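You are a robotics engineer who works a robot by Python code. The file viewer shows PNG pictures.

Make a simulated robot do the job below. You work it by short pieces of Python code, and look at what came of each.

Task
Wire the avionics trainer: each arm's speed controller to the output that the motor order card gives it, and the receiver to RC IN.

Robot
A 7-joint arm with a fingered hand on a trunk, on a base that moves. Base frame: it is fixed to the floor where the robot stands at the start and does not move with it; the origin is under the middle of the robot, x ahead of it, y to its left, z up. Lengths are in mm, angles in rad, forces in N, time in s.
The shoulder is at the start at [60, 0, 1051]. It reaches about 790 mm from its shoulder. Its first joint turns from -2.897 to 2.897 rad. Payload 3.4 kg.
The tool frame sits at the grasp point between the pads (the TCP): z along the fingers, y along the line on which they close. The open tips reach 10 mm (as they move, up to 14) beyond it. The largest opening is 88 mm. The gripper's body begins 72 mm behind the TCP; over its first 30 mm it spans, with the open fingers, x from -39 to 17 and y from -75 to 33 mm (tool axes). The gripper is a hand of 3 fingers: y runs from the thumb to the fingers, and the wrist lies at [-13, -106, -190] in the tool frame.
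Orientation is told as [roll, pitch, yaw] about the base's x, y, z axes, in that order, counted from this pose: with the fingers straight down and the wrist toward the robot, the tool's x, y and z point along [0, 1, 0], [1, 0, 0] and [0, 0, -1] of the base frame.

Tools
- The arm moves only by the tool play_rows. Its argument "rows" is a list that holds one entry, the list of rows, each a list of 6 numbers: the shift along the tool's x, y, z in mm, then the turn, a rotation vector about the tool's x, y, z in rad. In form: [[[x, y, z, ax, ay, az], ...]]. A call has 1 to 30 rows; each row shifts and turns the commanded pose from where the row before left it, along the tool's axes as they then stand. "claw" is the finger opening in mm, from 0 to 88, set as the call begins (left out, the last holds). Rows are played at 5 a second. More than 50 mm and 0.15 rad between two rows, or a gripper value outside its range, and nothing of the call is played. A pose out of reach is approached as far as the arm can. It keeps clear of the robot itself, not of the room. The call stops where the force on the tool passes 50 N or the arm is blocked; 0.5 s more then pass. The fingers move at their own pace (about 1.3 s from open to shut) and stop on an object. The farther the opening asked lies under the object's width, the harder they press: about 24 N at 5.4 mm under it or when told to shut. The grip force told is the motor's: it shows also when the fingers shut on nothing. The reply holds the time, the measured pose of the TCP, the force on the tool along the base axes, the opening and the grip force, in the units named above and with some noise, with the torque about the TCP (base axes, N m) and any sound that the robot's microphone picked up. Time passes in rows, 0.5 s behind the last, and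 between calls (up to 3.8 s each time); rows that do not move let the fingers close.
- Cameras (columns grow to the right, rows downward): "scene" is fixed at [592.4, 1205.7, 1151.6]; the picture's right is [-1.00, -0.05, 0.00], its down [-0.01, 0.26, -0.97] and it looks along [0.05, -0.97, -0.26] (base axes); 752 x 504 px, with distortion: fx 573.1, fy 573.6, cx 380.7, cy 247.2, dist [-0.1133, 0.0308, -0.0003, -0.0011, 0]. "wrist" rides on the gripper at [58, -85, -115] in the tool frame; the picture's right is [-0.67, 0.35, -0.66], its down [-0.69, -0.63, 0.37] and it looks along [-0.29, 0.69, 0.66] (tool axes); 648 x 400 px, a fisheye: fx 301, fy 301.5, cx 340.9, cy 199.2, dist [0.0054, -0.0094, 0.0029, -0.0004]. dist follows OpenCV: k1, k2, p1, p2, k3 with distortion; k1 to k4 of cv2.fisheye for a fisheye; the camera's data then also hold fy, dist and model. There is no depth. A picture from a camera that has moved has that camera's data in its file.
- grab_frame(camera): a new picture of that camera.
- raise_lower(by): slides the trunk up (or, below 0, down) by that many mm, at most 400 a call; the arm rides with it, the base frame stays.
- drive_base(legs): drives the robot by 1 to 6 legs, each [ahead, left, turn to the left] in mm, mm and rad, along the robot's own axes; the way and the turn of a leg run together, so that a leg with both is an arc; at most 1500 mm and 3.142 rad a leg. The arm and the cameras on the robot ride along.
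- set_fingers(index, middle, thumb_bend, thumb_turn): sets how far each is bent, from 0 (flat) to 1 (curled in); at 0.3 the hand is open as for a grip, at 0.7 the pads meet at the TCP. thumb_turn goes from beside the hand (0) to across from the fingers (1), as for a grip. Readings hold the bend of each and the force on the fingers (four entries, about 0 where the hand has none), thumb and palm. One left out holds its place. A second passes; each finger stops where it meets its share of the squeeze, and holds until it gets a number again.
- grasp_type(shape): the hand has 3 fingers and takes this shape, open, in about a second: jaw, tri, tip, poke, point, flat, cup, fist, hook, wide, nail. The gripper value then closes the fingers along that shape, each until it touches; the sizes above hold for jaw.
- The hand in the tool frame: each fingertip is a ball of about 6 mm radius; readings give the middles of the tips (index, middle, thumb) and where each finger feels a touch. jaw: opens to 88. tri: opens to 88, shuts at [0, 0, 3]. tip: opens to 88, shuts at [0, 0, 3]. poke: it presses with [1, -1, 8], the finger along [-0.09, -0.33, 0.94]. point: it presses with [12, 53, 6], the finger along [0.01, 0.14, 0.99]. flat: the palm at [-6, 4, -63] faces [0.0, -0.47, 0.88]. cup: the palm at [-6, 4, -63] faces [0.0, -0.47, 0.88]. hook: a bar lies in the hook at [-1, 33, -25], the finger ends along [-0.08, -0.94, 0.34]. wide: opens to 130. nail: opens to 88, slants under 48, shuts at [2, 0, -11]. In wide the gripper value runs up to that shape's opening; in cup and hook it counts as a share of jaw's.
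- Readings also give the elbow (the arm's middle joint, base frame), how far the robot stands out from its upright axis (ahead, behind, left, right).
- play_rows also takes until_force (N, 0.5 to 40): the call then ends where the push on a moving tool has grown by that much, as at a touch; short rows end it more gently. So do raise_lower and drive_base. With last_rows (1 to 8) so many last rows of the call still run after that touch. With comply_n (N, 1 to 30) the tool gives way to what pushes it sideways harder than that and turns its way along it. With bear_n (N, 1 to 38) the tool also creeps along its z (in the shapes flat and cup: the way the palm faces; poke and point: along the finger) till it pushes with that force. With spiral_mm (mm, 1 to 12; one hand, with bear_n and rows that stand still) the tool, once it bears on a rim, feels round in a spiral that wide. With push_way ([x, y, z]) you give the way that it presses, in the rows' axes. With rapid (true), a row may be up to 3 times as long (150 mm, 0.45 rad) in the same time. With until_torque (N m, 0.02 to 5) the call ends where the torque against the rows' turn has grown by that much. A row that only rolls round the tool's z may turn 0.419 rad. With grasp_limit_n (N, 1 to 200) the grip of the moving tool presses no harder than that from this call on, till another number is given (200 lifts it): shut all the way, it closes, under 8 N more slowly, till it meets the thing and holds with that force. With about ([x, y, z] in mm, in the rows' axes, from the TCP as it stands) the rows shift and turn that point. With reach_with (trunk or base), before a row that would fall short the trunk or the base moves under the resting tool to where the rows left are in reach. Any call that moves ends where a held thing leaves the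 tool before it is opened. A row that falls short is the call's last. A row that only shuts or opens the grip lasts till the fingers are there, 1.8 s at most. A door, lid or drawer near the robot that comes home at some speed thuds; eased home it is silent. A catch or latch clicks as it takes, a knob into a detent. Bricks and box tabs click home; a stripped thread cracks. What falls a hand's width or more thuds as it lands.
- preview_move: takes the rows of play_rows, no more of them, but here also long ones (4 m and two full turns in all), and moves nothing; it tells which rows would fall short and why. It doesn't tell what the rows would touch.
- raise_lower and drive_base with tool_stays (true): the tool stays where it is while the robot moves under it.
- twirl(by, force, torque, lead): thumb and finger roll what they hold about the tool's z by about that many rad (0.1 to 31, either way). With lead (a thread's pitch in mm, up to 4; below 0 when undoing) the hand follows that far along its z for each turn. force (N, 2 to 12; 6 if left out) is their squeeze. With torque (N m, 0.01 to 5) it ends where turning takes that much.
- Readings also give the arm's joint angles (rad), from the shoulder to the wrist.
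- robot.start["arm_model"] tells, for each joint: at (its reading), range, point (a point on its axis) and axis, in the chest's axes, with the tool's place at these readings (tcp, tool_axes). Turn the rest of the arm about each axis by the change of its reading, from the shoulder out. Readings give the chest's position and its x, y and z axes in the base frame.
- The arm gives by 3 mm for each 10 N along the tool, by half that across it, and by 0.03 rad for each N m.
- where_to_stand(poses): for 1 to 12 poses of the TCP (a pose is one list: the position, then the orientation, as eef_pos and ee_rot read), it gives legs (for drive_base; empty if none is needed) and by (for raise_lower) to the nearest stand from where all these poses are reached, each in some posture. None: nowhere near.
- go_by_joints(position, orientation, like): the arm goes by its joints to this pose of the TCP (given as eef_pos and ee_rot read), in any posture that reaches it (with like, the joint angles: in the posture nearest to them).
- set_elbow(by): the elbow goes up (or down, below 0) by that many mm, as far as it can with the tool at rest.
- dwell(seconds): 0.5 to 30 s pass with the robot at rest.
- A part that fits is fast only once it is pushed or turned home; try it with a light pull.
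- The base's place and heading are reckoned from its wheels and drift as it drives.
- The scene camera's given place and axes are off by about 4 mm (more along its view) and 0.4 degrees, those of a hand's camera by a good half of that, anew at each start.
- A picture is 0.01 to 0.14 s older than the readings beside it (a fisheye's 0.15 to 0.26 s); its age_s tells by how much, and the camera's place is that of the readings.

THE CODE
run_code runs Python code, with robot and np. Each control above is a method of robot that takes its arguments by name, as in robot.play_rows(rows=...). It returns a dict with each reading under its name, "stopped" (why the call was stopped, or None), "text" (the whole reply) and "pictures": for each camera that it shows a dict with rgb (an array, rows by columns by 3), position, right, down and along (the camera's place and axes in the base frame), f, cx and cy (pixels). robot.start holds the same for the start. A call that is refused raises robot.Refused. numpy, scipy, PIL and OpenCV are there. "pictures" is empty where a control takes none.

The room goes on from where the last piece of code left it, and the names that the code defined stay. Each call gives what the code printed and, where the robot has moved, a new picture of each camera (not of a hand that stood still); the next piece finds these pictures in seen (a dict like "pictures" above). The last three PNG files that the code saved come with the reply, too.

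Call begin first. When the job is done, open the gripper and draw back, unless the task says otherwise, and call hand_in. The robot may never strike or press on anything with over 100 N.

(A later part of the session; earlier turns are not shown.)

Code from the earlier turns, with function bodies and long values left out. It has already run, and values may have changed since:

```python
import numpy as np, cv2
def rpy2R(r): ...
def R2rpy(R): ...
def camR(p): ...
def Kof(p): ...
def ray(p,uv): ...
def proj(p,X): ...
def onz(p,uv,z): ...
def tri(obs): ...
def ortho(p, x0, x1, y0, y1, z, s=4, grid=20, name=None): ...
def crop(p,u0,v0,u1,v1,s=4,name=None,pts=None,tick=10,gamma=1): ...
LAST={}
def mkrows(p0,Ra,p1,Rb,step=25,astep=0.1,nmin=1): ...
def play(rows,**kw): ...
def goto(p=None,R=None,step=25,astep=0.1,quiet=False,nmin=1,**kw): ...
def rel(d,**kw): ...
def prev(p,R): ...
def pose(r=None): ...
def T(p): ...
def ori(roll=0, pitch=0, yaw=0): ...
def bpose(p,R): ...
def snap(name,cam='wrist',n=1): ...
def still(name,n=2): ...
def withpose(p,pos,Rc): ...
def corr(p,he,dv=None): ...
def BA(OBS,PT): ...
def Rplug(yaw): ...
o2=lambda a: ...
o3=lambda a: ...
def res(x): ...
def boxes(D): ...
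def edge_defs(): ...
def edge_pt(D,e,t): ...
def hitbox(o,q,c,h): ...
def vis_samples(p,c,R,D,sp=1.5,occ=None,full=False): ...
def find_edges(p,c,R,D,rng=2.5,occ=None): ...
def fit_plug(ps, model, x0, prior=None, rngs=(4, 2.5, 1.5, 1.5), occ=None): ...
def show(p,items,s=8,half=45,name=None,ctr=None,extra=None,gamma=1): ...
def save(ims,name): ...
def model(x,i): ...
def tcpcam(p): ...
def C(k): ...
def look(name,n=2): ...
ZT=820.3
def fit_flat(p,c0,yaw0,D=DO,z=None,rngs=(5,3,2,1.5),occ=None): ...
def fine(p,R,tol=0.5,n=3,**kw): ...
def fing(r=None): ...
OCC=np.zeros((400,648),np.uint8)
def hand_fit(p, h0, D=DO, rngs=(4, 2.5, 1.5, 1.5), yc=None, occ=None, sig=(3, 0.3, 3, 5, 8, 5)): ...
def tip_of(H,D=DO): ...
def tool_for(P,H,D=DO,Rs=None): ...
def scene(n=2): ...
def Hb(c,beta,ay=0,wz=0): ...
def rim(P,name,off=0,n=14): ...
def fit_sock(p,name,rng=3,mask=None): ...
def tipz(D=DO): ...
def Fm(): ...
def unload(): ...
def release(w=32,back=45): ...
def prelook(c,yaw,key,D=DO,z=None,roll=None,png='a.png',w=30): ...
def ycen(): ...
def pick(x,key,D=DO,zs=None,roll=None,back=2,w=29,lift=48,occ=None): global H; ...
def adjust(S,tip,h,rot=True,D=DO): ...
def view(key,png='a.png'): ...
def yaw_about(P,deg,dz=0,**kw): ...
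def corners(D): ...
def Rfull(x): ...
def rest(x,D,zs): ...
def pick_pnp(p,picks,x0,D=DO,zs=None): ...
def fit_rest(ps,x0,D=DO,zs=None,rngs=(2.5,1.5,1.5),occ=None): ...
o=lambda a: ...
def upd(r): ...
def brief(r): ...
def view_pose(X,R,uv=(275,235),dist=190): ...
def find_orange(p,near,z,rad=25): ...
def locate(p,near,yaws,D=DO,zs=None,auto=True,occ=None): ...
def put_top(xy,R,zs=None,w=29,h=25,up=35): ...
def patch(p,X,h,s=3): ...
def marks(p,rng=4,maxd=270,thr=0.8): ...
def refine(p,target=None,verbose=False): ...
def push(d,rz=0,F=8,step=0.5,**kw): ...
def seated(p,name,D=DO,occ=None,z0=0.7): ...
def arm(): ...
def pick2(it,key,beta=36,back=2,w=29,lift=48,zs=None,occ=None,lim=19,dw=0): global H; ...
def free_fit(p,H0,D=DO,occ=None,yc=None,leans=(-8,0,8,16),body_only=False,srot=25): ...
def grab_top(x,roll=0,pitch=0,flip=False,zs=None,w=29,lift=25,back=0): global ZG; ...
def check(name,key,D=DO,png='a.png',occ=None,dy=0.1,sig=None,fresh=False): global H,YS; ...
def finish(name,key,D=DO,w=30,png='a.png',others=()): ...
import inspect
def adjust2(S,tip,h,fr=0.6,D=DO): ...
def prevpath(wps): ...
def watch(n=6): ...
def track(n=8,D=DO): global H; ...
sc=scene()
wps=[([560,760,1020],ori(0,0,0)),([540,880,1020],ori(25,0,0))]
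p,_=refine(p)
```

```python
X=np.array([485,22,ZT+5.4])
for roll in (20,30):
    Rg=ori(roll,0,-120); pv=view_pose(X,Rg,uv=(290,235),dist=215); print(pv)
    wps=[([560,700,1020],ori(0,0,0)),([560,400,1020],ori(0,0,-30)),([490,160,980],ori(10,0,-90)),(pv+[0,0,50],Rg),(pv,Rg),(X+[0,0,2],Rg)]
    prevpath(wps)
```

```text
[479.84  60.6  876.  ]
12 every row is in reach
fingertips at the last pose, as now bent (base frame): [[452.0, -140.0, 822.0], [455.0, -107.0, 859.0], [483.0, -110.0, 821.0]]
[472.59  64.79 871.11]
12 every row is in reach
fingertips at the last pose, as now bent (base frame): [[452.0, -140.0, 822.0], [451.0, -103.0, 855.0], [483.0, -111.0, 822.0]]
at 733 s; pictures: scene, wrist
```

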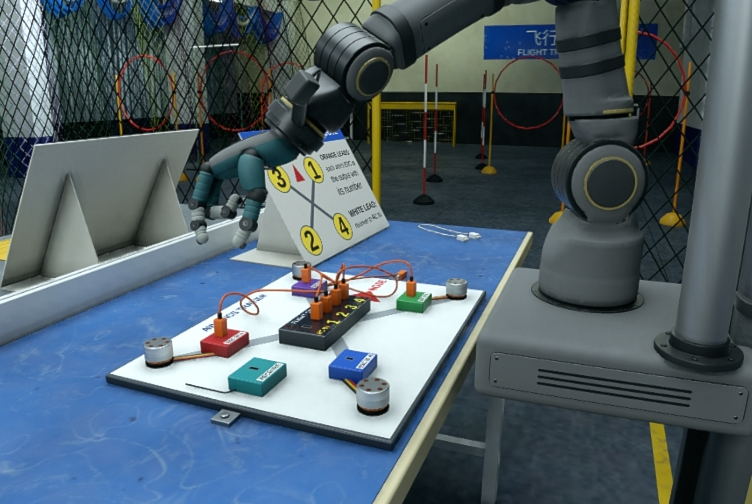

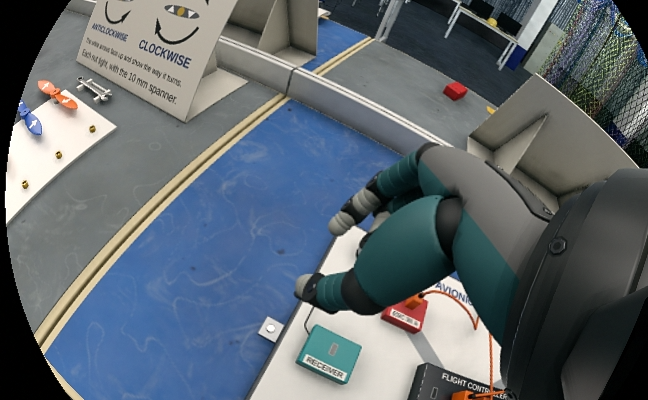

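```python
Rg=ori(20,0,-120); pv=view_pose(X,Rg,uv=(290,235),dist=205)
wps=[([560,700,1020],ori(0,0,0)),([560,400,1020],ori(0,0,-30)),([490,160,980],ori(10,0,-90)),(pv+[0,0,50],Rg)]
for p_,R_ in wps:
    r=goto(np.array(p_,float),R_,step=30); arm()
    if r['stopped']: break
r=goto(pv,Rg,step=12,until_force=4)
p=look('w1'); ortho(p,430,550,-50,70,ZT+10,7,10,'a.png'); crop(p,220,150,380,290,s=6,name='b.png')
```

```text
t 735.3 pos [ 558.2  699.8 1017.2] rpy [ 0.1 -0.3 -0.4] F [-0.1  0.7  0.2] w 30.7 g 0.2 stop  []
q [-0.148, -0.138, 0.319, 2.171, -0.456, 0.553, 0.794] elbow [ 187.62  565.21 1315.9 ] chest z 1054.3
t 738.1 pos [ 562.1  401.1 1021.8] rpy [ -0.1   0.  -29.7] F [ 0.9 -0.3 -0.3] w 30.7 g 0.1 stop  []
q [0.126, -0.131, -0.236, 2.152, -0.246, 0.489, 0.318] elbow [ 189.85  545.45 1317.  ] chest z 1054.3
t 740.9 pos [489.  159.  978.5] rpy [ 10.    0.2 -90. ] F [0.4 0.2 0.7] w 30.7 g 0.0 stop  []
q [0.442, 0.291, -0.452, 1.859, -0.396, 0.454, 1.086] elbow [ 277.6   494.05 1295.9 ] chest z 1054.6
t 742.7 pos [476.8  55.  918.9] rpy [  19.8    0.3 -120. ] F [-0.3  1.2  0.7] w 30.7 g 0.1 stop  []
q [0.487, 0.731, -0.597, 1.532, -0.25, 0.454, 1.545] elbow [ 352.81  444.42 1231.  ] chest z 1054.6
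t 745.3 pos [477.2  56.5 866.4] rpy [  20.3    0.1 -120. ] F [-0.4  0.6  0.4] w 30.7 g 0.0 stop  []
at 746 s; pictures: scene, wrist, a.png, b.png
```

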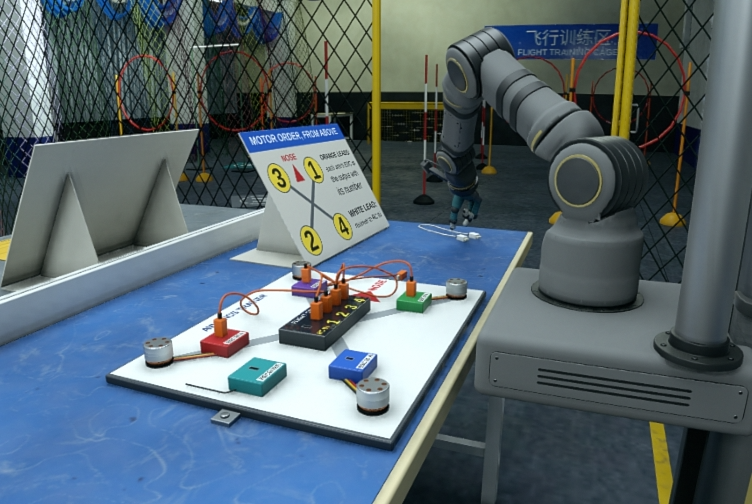

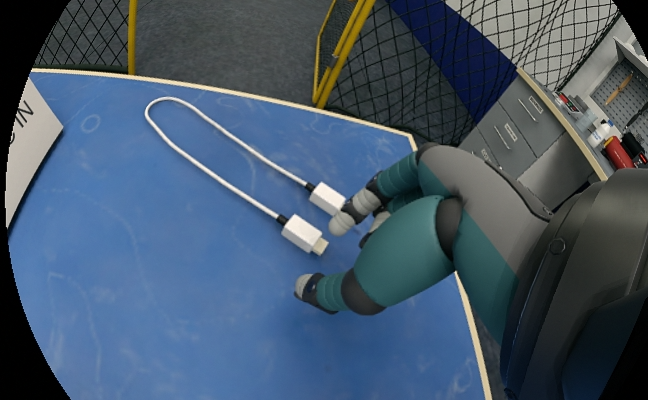

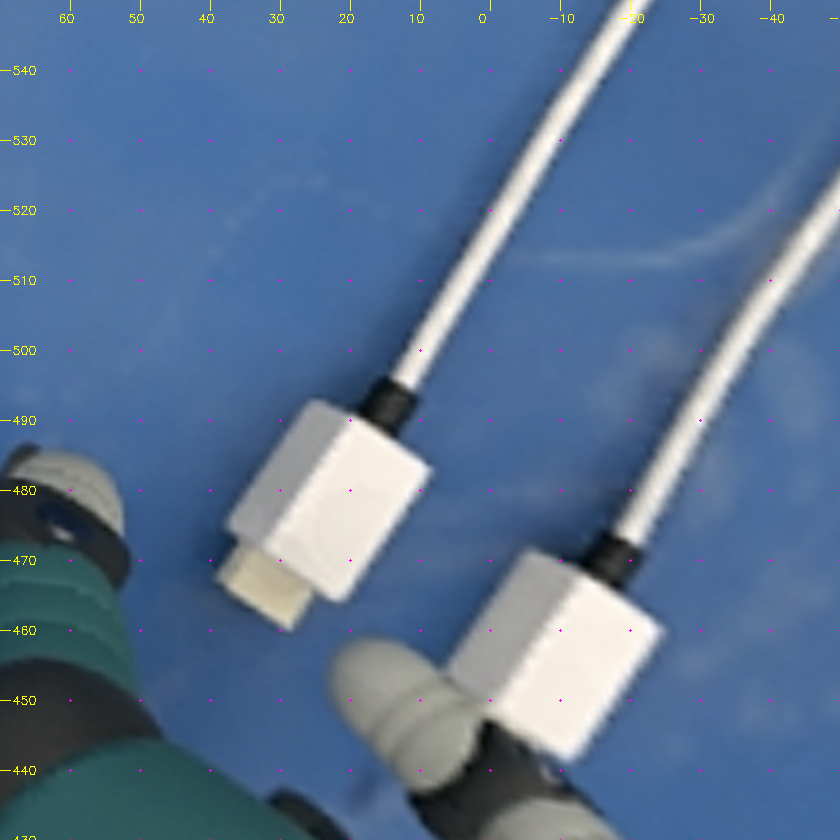

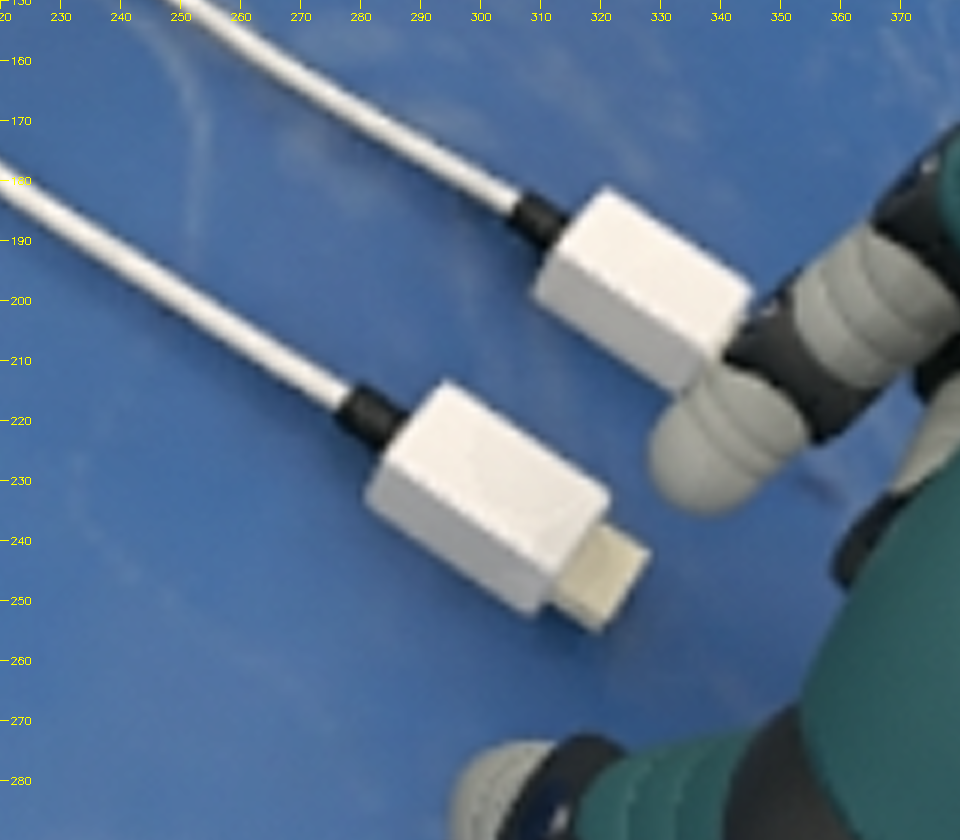

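```python
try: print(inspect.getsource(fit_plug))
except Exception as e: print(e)
p1=p
R2=ori(0,10,-110); pv2=view_pose([468,8,ZT+5],R2,uv=(275,215),dist=200); print(pv2)
prevpath([(pv2,R2)])
r=goto(pv2,R2,step=12,until_force=4)
p2=look('w2')
def mW(x,i): 
    D=np.array([x[3],x[4],x[5],x[6],x[7],x[8]])
    return (np.array([x[0],x[1],ZT+x[5]/2+0.1]),Rplug(x[2]),D)
for pp in (p1,p2):
    x,q=fit_plug([pp],mW,[479,22,57,14,23.5,10.6,11.5,7.3,3.6],rngs=(4,3,2,1.5,1.5)); print(x,q)
    ims=show(pp,[mW(x,0)],name='a.png' if pp is p1 else 'b.png')
```

```text
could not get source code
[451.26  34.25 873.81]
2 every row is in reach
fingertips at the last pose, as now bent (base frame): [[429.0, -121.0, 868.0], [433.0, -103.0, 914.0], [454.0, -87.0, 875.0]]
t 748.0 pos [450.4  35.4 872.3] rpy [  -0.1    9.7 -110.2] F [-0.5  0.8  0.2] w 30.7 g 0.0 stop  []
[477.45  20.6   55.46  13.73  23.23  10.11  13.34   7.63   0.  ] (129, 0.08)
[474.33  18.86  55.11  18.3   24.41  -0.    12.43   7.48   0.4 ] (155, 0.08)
at 749 s; pictures: scene, wrist, a.png, b.png
```

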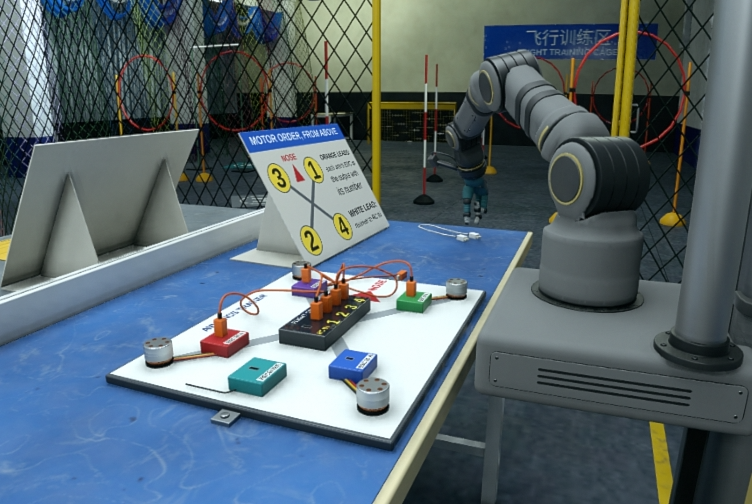

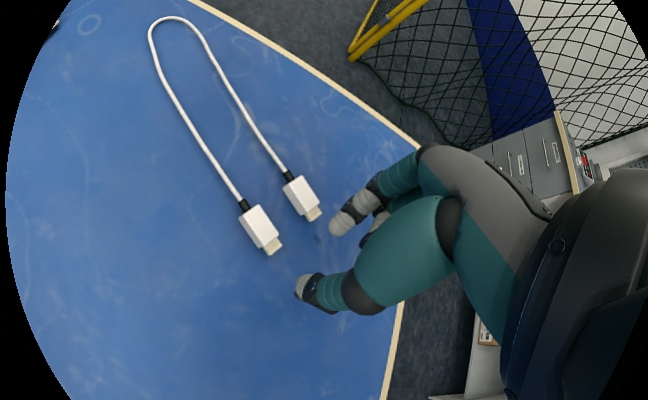

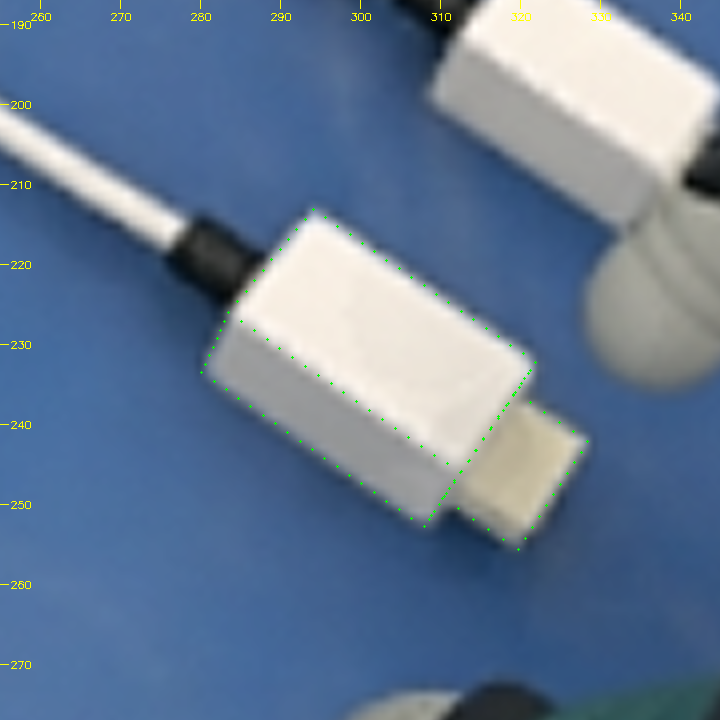

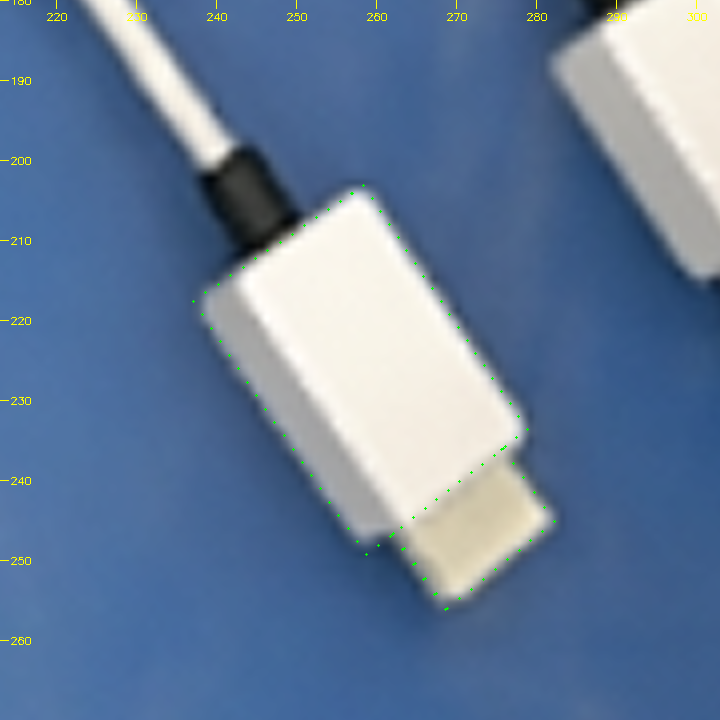

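```python
def mW(x,i): 
    D=np.array([13.6,23.4,10.5,x[3],x[4],x[5]])
    return (np.array([x[0],x[1],ZT+5.35]),Rplug(x[2]),D)
for pp in (p1,p2):
    x,q=fit_plug([pp],mW,[477.5,20.6,55.5,11,7.3,3.6],rngs=(2.5,2,1.5,1.5),prior=lambda x:np.array([(x[5]-3.6)*3])); print(x,q)
    show(pp,[mW(x,0)],name='a.png' if pp is p1 else 'b.png')
DW=np.array([13.6,23.4,10.5,11.0,7.3,3.6])
xa,q,ita=fit_flat(p2,[477,20],55,D=DW); print(xa,q)
xb,q,itb=fit_flat(p2,[455,-10],55,D=DW); print(xb,q)
xa1,q,_=fit_flat(p1,[477,20],55,D=DW); print(xa1,q)
ortho(p2,420,640,-120,60,ZT+3,4,20,'c.png')
```

```text
[477.53  20.8   55.61  11.14   7.43   3.32] (115, 0.16)
[476.24  20.61  55.41  11.65   7.44   1.72] (114, 0.16)
[476.26  20.64  55.27] (114, 0.16)
[453.71 -12.08  55.28] (113, 0.15)
[477.52  20.86  55.56] (115, 0.17)
at 749 s; pictures: a.png, b.png, c.png
```

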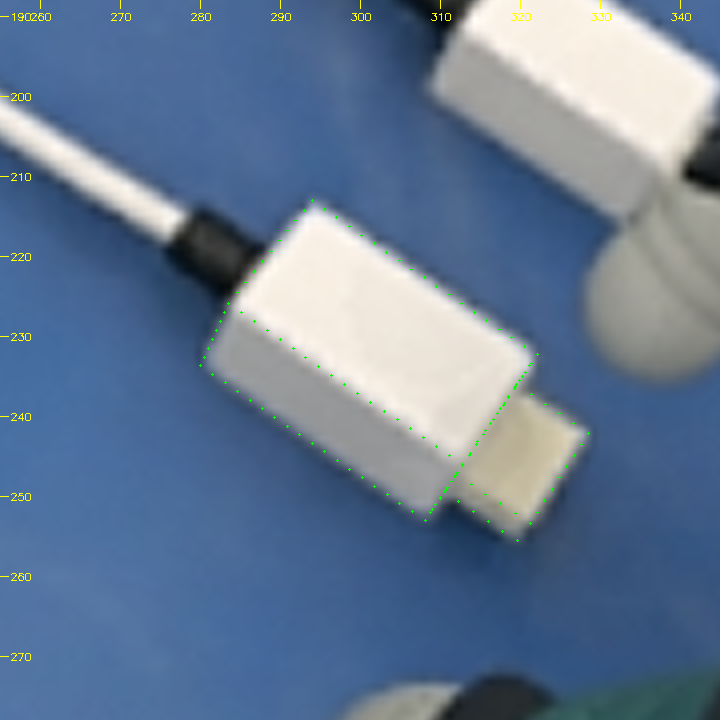

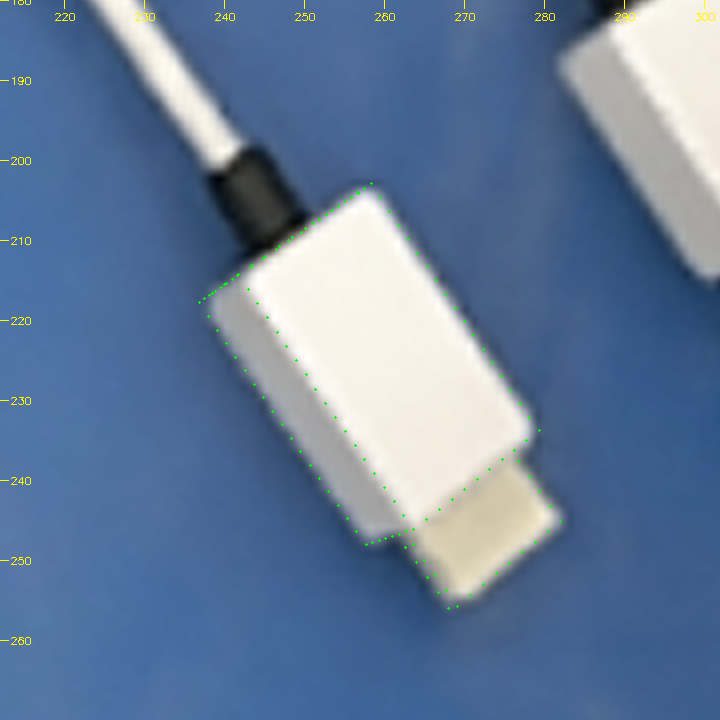

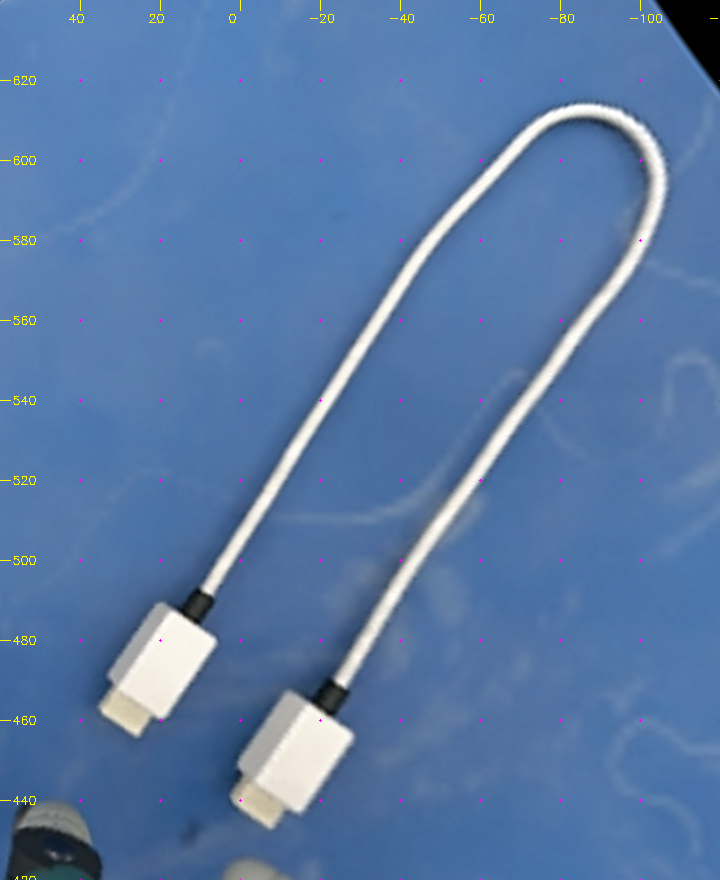

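```python
DW=np.array([13.6,23.4,10.5,11.1,7.4,3.4])
ok=grab_top([477.3,20.8,55.5],roll=20,flip=True,w=25,lift=15); print(ok); fing(); arm()
R1=Rplug(10+180)@ori(20,0,0)
prevpath([([450,150,ZT+22],Rplug(25+180)@ori(20,0,0)),([420,280,ZT+22],R1),([420,280,ZT+7],R1)])
```

```text
t 753.1 pos [478.5  22.2 841.8] rpy [  20.2   -0.1 -124.1] F [-0.1 -0.4  0.1] w 23.4 g 0.1 stop  []
t 756.4 pos [475.7  19.1 831.2] rpy [  20.2    0.1 -124.7] F [0.2 0.4 1.7] w 23.5 g 0.1 stop stopped in row 14: the force on the tool changed by as much  []
tips [[-0.4, 17.9, 4.1], [-6.3, -3.3, -40.1], [0.0, -19.2, 2.8]] ff [0.1, 0.1, 0.1, 0.1, 1.2, 0.0] touch [None, None, [-5.3, -20.9, 10.0]] M [0.04, 0.0, -0.01]
t 758.9 pos [477.7  19.9 832.3] rpy [  20.2   -0.1 -124.7] F [0.4 1.  0.1] w 5.5 g 19.0 stop  []
tips [[1.2, 8.7, 3.8], [-6.7, -3.4, -46.1], [-0.6, -11.1, 2.7]] ff [18.2, 0.0, 0.0, 0.1, 18.1, 0.1] touch [[1.3, 7.1, 4.0], None, [-0.7, -7.4, 2.9]] M [0.0, 0.01, 0.02]
t 759.8 pos [475.6  19.6 846.7] rpy [  20.2   -0.1 -124.7] F [ 0.4 -0.4  0.2] w 5.6 g 19.1 stop  []
True
tips [[1.2, 8.7, 3.8], [-6.4, -1.9, -48.3], [-0.6, -11.1, 2.7]] ff [19.1, 0.0, 0.0, 0.0, 19.0, 0.1] touch [[1.0, 6.0, 4.0], None, [-0.1, -8.0, 3.0]] M [0.02, -0.01, 0.0]
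q [0.567, 1.007, -0.588, 1.33, -0.188, 0.429, 1.641] elbow [ 378.9   407.51 1168.3 ] chest z 1054.6
5 every row is in reach
fingertips at the last pose, as now bent (base frame): [[476.0, 137.0, 824.0], [491.0, 161.0, 871.0], [496.0, 135.0, 824.0]]
at 760 s; pictures: scene, wrist
```

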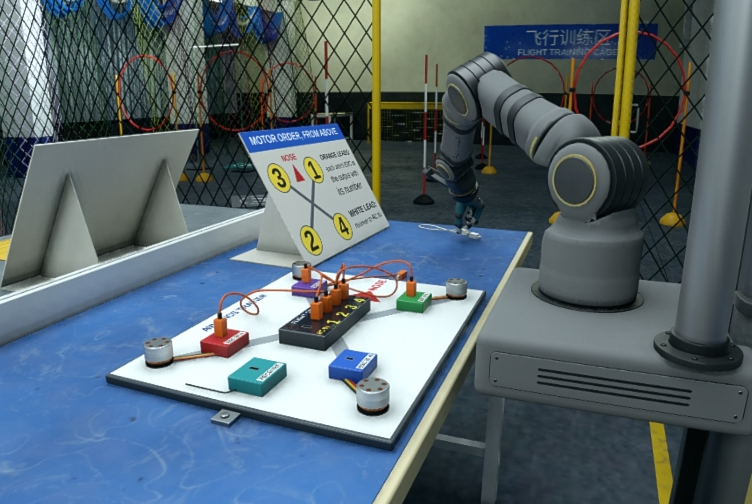

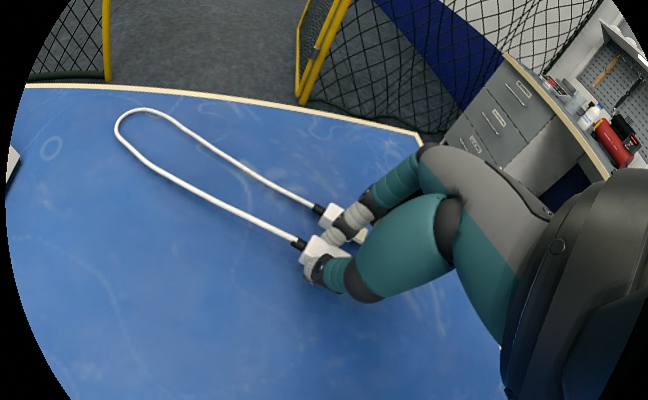

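```python
r=goto(np.array([450,150,ZT+26.]),Rplug(25+180)@ori(20,0,0),step=10,until_force=4); arm()
r=goto(np.array([420,283,ZT+26.]),R1,step=10,until_force=4); arm(); fing()
print(LAST["joints allow a turn about the tool's z of"])
```

```text
t 765.6 pos [450.5 149.6 846.7] rpy [  20.2   -0.2 -154.8] F [ 0.7  0.  -0.1] w 5.6 g 18.9 stop  []
q [0.065, 0.958, -0.862, 1.674, -0.08, 0.745, 2.203] elbow [ 415.95  509.25 1184.6 ] chest z 1054.6
t 771.5 pos [419.9 283.1 847.2] rpy [  19.3    0.  -170. ] F [0.3 0.2 0. ] w 5.7 g 19.0 stop  []
q [-0.312, 0.812, -0.932, 2.004, -0.028, 0.916, 2.541] elbow [ 394.71  587.4  1222.3 ] chest z 1054.2
tips [[1.2, 8.7, 3.8], [-6.4, -1.9, -48.3], [0.7, -11.1, 3.2]] ff [18.9, 0.0, 0.1, 0.0, 18.9, 0.0] touch [[0.7, 5.9, 4.2], None, [1.6, -8.7, 2.7]] M [0.02, 0.01, -0.02]
[1.745, -1.396]
at 772 s; pictures: scene, wrist
```

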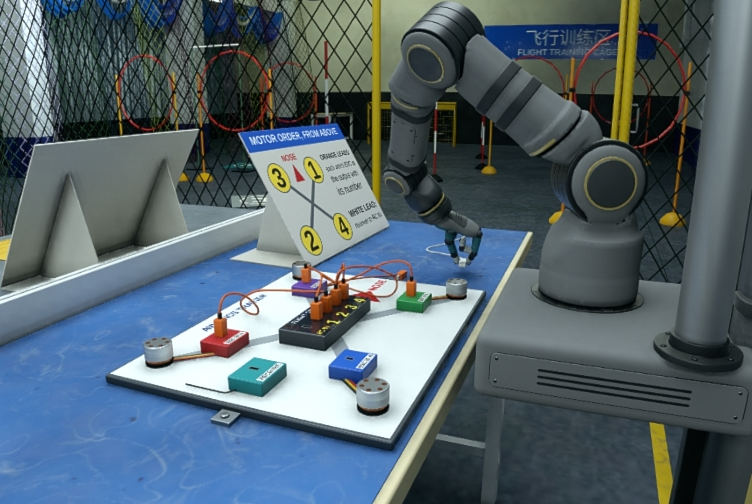

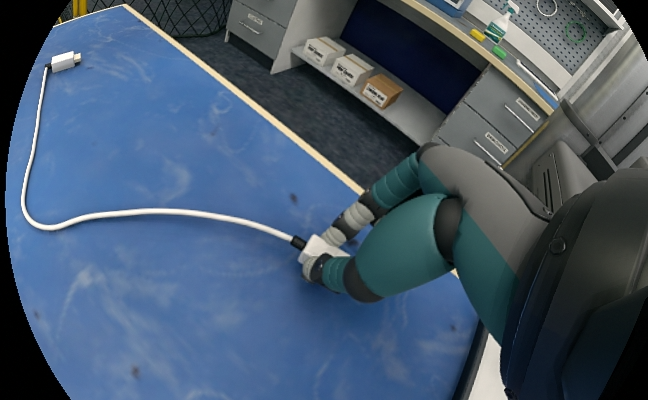

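```python
put_top([420,285],R1,w=27,h=12,up=45)
X=np.array([420,285,ZT+5.4]); Rg=ori(53,0,5); pv=view_pose(X,Rg,uv=(305,245),dist=195)
wps=[([450,270,930],ori(15,0,-120)),([470,250,950],ori(15,0,-50)),(pv+[20,0,70],ori(45,0,0)),(pv,Rg)]
prevpath(wps)
```

```text
t 772.4 pos [419.4 285.6 844.3] rpy [  20.4    0.2 -169.9] F [ 0.2 -0.  -0.3] w 5.7 g 18.7 stop  []
t 775.6 pos [420.8 285.9 831.1] rpy [  19.9    0.  -170. ] F [-0.1  0.1  1.1] w 6.5 g 18.7 stop stopped in row 8: the force on the tool changed by as much a []
t 777.1 pos [420.7 286.1 830.8] rpy [  19.9    0.1 -170. ] F [ 0.4 -0.2  0. ] w 26.2 g 0.1 stop  []
t 778.9 pos [420.6 286.  877.7] rpy [  19.9    0.1 -170. ] F [0.5 1.4 0.2] w 26.5 g 0.0 stop  []
11 every row is in reach
fingertips at the last pose, as now bent (base frame): [[480.0, 119.0, 845.0], [450.0, 85.0, 865.0], [442.0, 126.0, 845.0]]
at 779 s; pictures: scene, wrist
```

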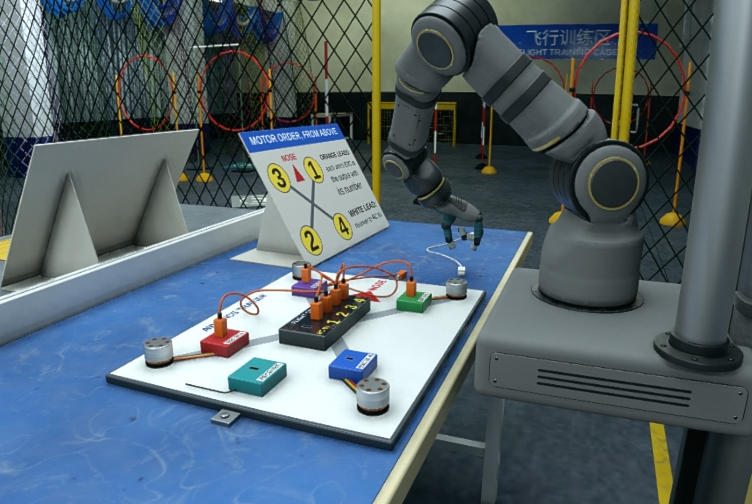

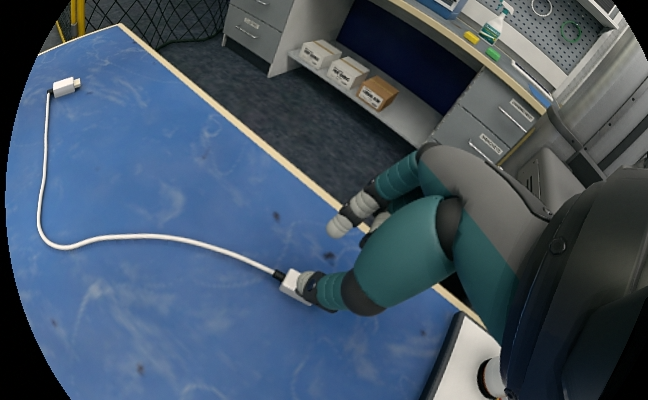

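```python
for p_,R_ in wps[:3]:
    r=goto(np.array(p_,float),R_,step=25); arm()
    if r['stopped']: break
r=goto(pv,Rg,step=12,until_force=4); arm()
p=look('w3'); x,it=locate(p,X,[0,10,20],D=DW,auto=False); show(p,[it],name='a.png')
```

```text
t 781.3 pos [450.2 269.5 930.4] rpy [  15.     0.  -120.1] F [-0.8 -0.4  1. ] w 26.5 g 0.0 stop  []
q [-0.646, 0.342, -1.278, 2.257, -0.576, 0.576, 2.059] elbow [ 289.21  584.39 1296.7 ] chest z 1054.2
t 785.2 pos [470.7 250.3 949.3] rpy [ 14.7  -0.1 -50.2] F [ 0.8 -0.5  0.4] w 26.5 g 0.2 stop  []
q [-0.812, -0.456, -1.681, 2.222, -0.59, 0.262, 0.443] elbow [ 134.13  445.29 1285.  ] chest z 1054.4
t 787.8 pos [421.7 254.2 916.8] rpy [45.3 -0.3  0.2] F [0.8 0.5 0.3] w 26.5 g 0.1 stop  []
q [-1.07, -1.278, -1.887, 1.536, -0.229, 1.271, -0.696] elbow [  97.21  319.55 1119.4 ] chest z 1055.6
t 791.2 pos [402.2 257.3 848.6] rpy [52.9 -0.1  5. ] F [0.1 0.3 1.3] w 26.5 g 0.0 stop  []
q [-1.234, -1.354, -2.162, 1.342, -0.091, 1.398, -0.908] elbow [ 128.95  303.04 1091.6 ] chest z 1053.2
located [421.78 287.18  12.33] (84, 0.15)
at 792 s; pictures: scene, wrist, a.png
```

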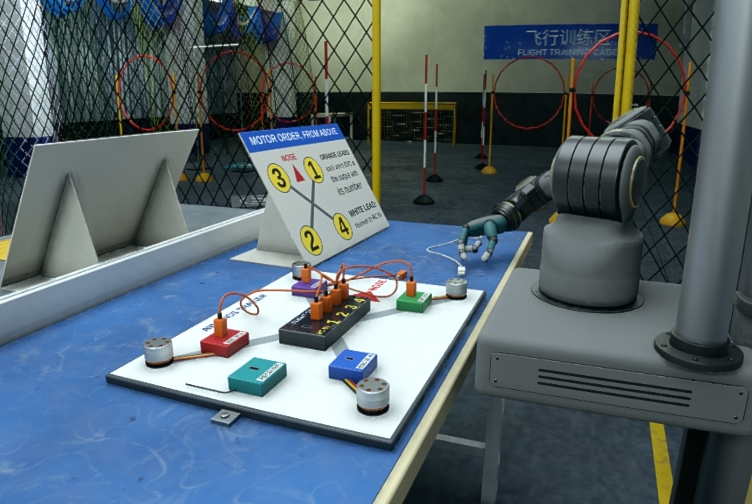

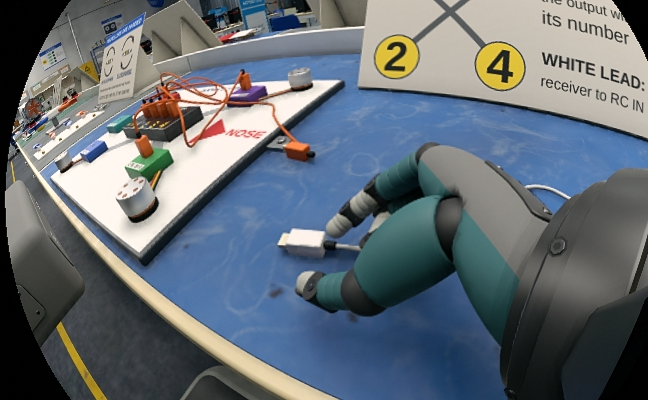

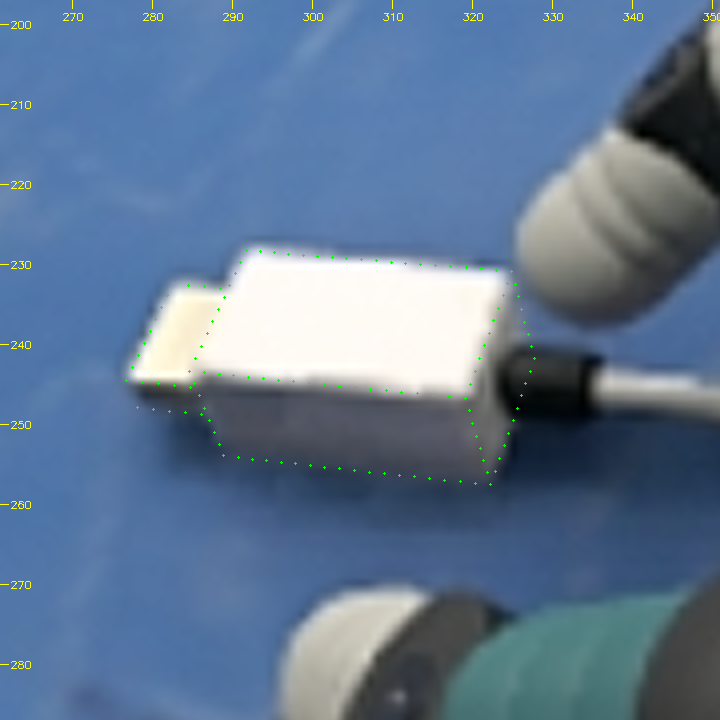

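```python
ok=pick2(it,'wp',beta=37,w=27,back=1.5,lim=24); print(ok)
print(type(OCC), getattr(OCC,'shape',None))
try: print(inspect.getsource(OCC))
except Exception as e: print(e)
```

```text
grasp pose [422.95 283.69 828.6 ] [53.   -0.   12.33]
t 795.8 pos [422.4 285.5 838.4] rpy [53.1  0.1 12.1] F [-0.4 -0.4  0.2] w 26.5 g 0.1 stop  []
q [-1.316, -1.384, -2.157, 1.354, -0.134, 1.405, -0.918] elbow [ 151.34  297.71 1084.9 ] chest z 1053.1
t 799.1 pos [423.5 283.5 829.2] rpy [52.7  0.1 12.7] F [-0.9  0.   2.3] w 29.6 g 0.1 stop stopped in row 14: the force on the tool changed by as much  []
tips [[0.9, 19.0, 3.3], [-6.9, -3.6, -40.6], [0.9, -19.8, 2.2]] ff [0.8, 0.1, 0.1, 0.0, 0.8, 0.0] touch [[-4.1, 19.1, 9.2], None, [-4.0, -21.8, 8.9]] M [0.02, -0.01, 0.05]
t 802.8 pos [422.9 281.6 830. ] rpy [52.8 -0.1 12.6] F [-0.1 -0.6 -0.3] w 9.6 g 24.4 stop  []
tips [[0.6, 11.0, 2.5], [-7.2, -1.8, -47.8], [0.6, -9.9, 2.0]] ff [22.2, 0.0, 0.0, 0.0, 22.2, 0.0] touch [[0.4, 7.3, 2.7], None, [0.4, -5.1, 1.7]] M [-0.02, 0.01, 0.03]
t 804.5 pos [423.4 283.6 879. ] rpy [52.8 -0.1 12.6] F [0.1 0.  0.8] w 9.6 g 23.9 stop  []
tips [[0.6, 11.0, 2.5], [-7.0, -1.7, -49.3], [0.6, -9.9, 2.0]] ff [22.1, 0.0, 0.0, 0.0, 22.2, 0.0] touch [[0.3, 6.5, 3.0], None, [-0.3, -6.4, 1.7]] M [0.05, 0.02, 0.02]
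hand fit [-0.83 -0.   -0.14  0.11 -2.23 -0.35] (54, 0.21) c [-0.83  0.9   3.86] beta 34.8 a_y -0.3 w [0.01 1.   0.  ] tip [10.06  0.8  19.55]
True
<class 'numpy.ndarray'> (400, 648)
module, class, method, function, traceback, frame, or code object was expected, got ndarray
at 805 s; pictures: scene, wrist, a.png
```

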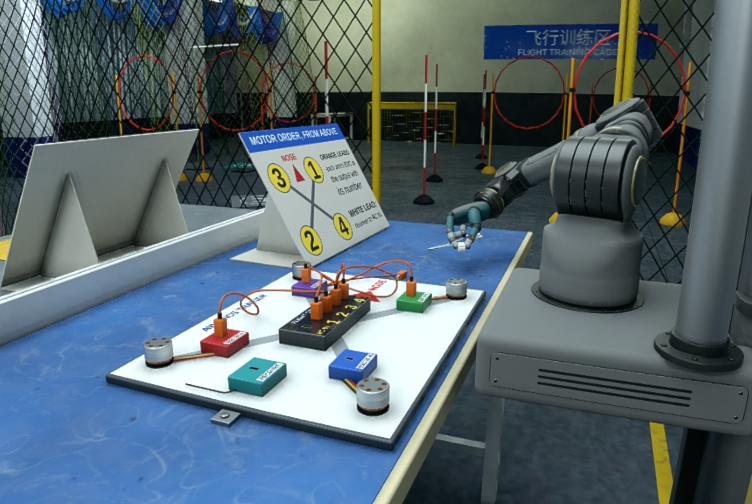

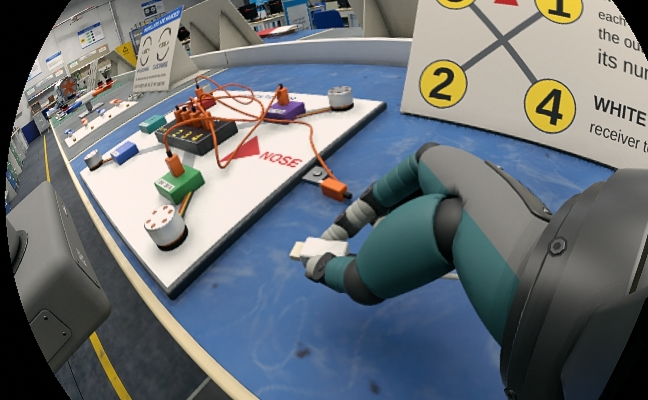

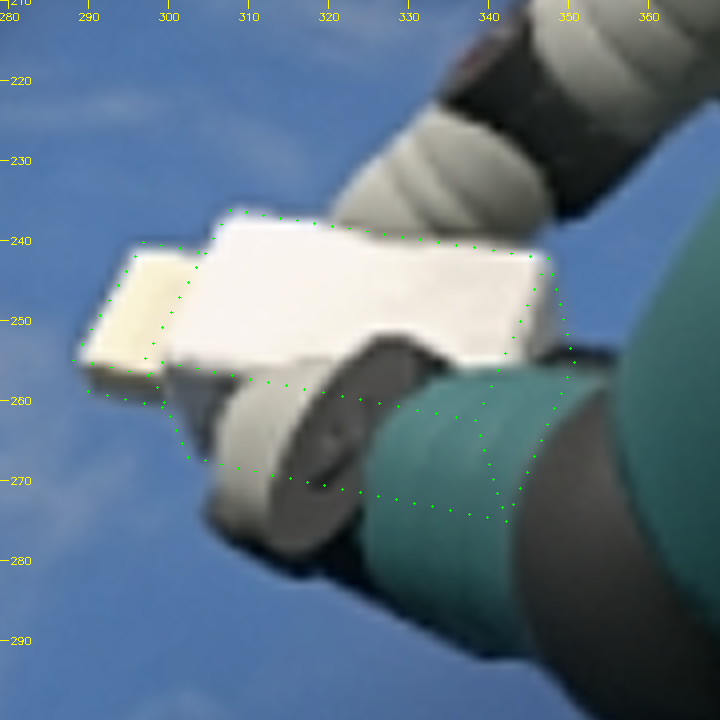

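```python
H=Hb([-0.3,0.1,2.8],35)
r=robot.raise_lower(by=55); upd(r); brief(r)
Rh=ori(53,0,0)
wps=[([470,260,1050],Rh),([480,290,1200],Rh),([490,330,1290],Rh),([500,400,1360],Rh),([510,650,1370],Rh),([540,930,1350],Rh),([680,1020,1250],Rh),([700,1030,1190],Rh)]
prevpath(wps)
for p_,R_ in wps[:2]:
    r=goto(np.array(p_,float),R_,step=10,until_force=None) if False else goto(np.array(p_,float),R_,step=10); arm(); fing()
```

```text
t 806.3 pos [423.4 284.1 933.4] rpy [52.9  0.  12.5] F [ 0.2 -1.6  0.4] w 9.6 g 23.9 stop  []
15 every row is in reach
fingertips at the last pose, as now bent (base frame): [[989.0, 770.0, 1186.0], [964.0, 729.0, 1211.0], [970.0, 774.0, 1185.0]]
t 809.6 pos [ 471.1  261.1 1049.2] rpy [52.7 -0.2 -0. ] F [-0.2  0.   0.8] w 9.6 g 23.3 stop  []
q [-1.257, -1.119, -1.946, 1.374, 0.052, 1.388, -0.604] elbow [ 146.47  318.52 1212.3 ] chest z 1108.8
tips [[0.6, 11.0, 2.5], [-7.0, -1.7, -49.3], [1.3, -10.0, 2.2]] ff [21.7, 0.0, 0.0, 0.0, 21.8, 0.0] touch [[0.6, 6.5, 2.8], None, [1.3, -7.1, 2.4]] M [0.03, -0.02, -0.02]
t 813.3 pos [ 480.2  289.1 1201.3] rpy [53.2  0.1  0. ] F [-0.4 -0.6  0.8] w 9.3 g 23.9 stop  []
q [-1.246, -0.876, -1.773, 1.265, 0.213, 1.546, -0.358] elbow [ 157.06  350.05 1267.2 ] chest z 1106.9
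tips [[0.6, 11.0, 2.5], [-7.0, -1.7, -49.3], [0.1, -9.5, 1.9]] ff [22.2, 0.2, 0.1, 0.0, 22.2, 0.1] touch [[1.4, 5.9, 3.4], None, [-0.1, -6.8, 2.3]] M [-0.03, 0.0, -0.03]
at 813 s; pictures: scene, wrist
```

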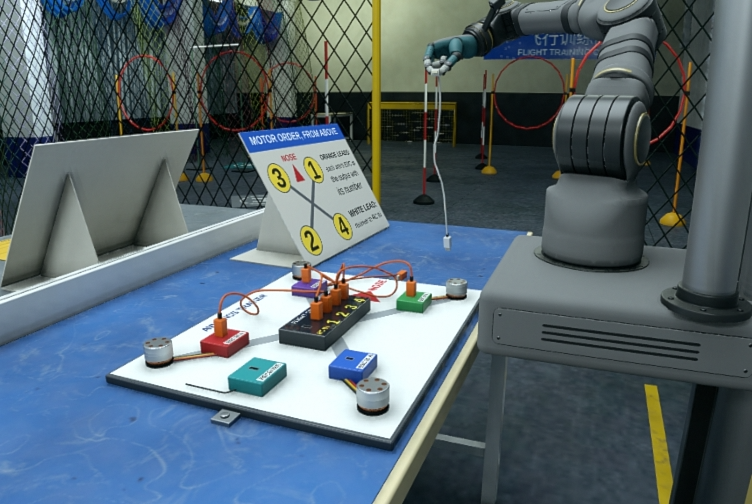

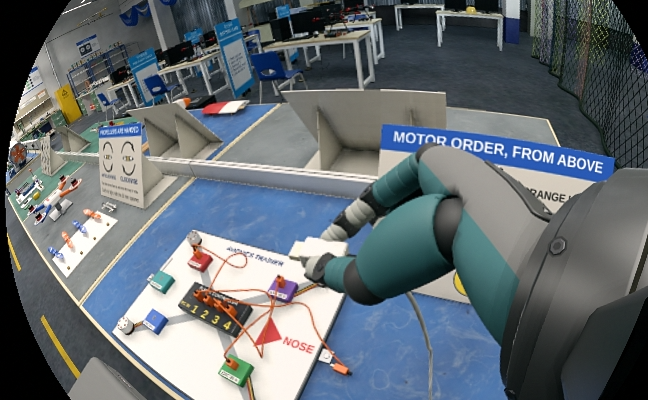

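```python
for p_,R_ in wps[2:6]:
    r=goto(np.array(p_,float),R_,step=12); arm()
    if r['stopped']: break
r=goto(np.array([640,1030,1290.]),Rh,step=8); arm(); fing()
upd(robot.dwell(seconds=2))
```

```text
t 819.8 pos [ 489.1  330.3 1291. ] rpy [53.2  0.1  0. ] F [-0.4 -0.3 -0.5] w 9.3 g 24.0 stop  []
q [-1.26, -0.733, -1.677, 1.168, 0.312, 1.614, -0.185] elbow [ 166.98  375.48 1300.  ] chest z 1108.1
t 822.4 pos [ 502.6  401.  1357.7] rpy [52.7 -0.1  0. ] F [ 0.2  0.1 -1. ] w 9.3 g 23.9 stop  []
q [-1.203, -0.576, -1.524, 1.169, 0.417, 1.59, -0.03] elbow [ 167.78  410.7  1328.2 ] chest z 1108.1
t 827.3 pos [ 506.9  650.4 1368.2] rpy [52.6 -0.2  0. ] F [-0.5 -0.3  1.1] w 7.9 g 24.0 stop  []
q [-0.588, -0.511, -0.504, 1.719, 0.501, 1.091, 0.298] elbow [ 116.85  488.79 1350.6 ] chest z 1108.9
t 832.9 pos [ 542.   929.2 1350. ] rpy [53.3  0.4 -0. ] F [ 0.3 -0.6  0.3] w 8.0 g 23.7 stop  []
q [-0.592, -0.037, 0.134, 1.442, 0.157, 0.674, 0.983] elbow [ 208.29  567.2  1371.3 ] chest z 1108.9
t 838.2 pos [ 641.7 1027.5 1289.5] rpy [52.8  0.1  0. ] F [ 0.7  0.5 -0.4] w 7.8 g 24.1 stop  []
q [-0.688, 0.548, 0.126, 0.871, -0.002, 0.663, 1.072] elbow [ 319.31  660.59 1312.8 ] chest z 1109.2
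tips [[0.8, 9.1, 3.8], [-7.0, -1.7, -49.3], [3.1, -10.3, 1.5]] ff [21.0, 0.1, 0.0, 0.1, 21.0, 0.1] touch [[0.9, 5.9, 3.5], None, [1.8, -8.0, 1.5]] M [0.01, -0.01, 0.01]
at 840 s; pictures: scene, wrist
```

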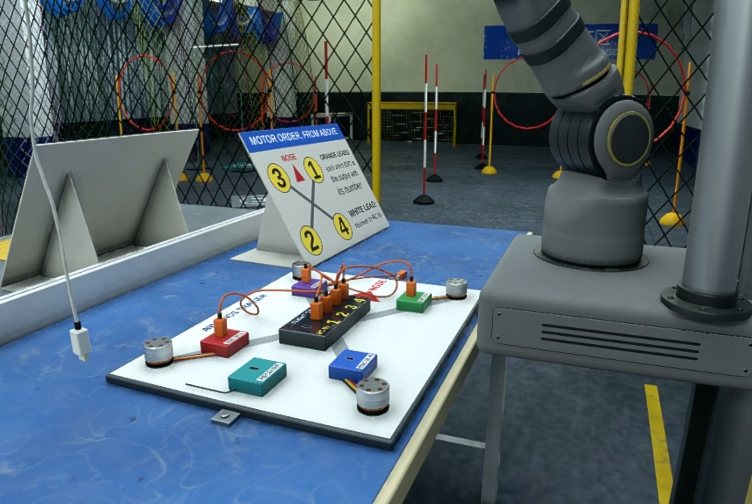

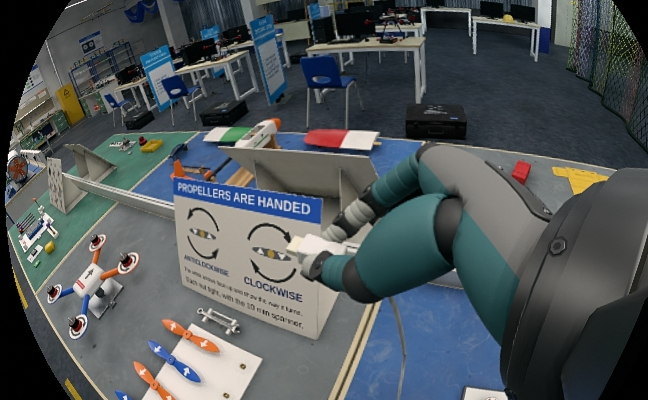

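```python
p=look('wh'); c1=crop(p,260,200,370,300,s=7,gamma=1.3); fing()
sc=scene(); c2=crop(sc,30,290,140,390,s=7); save([c1,c2],'a.png')
print(onz(sc,np.array([[83,362]]),935), onz(sc,np.array([[83,362]]),925))
```

```text
tips [[0.8, 9.1, 3.8], [-7.0, -1.7, -49.3], [2.0, -11.0, 1.6]] ff [22.6, 0.0, 0.0, 0.1, 22.7, 0.0] touch [[1.1, 7.7, 2.1], None, [2.4, -6.9, 1.6]] M [0.03, 0.05, -0.01]
[[ 595.98 1012.95  935.  ]] [[613.86 998.18 925.  ]]
at 842 s; pictures: scene, wrist, a.png
```

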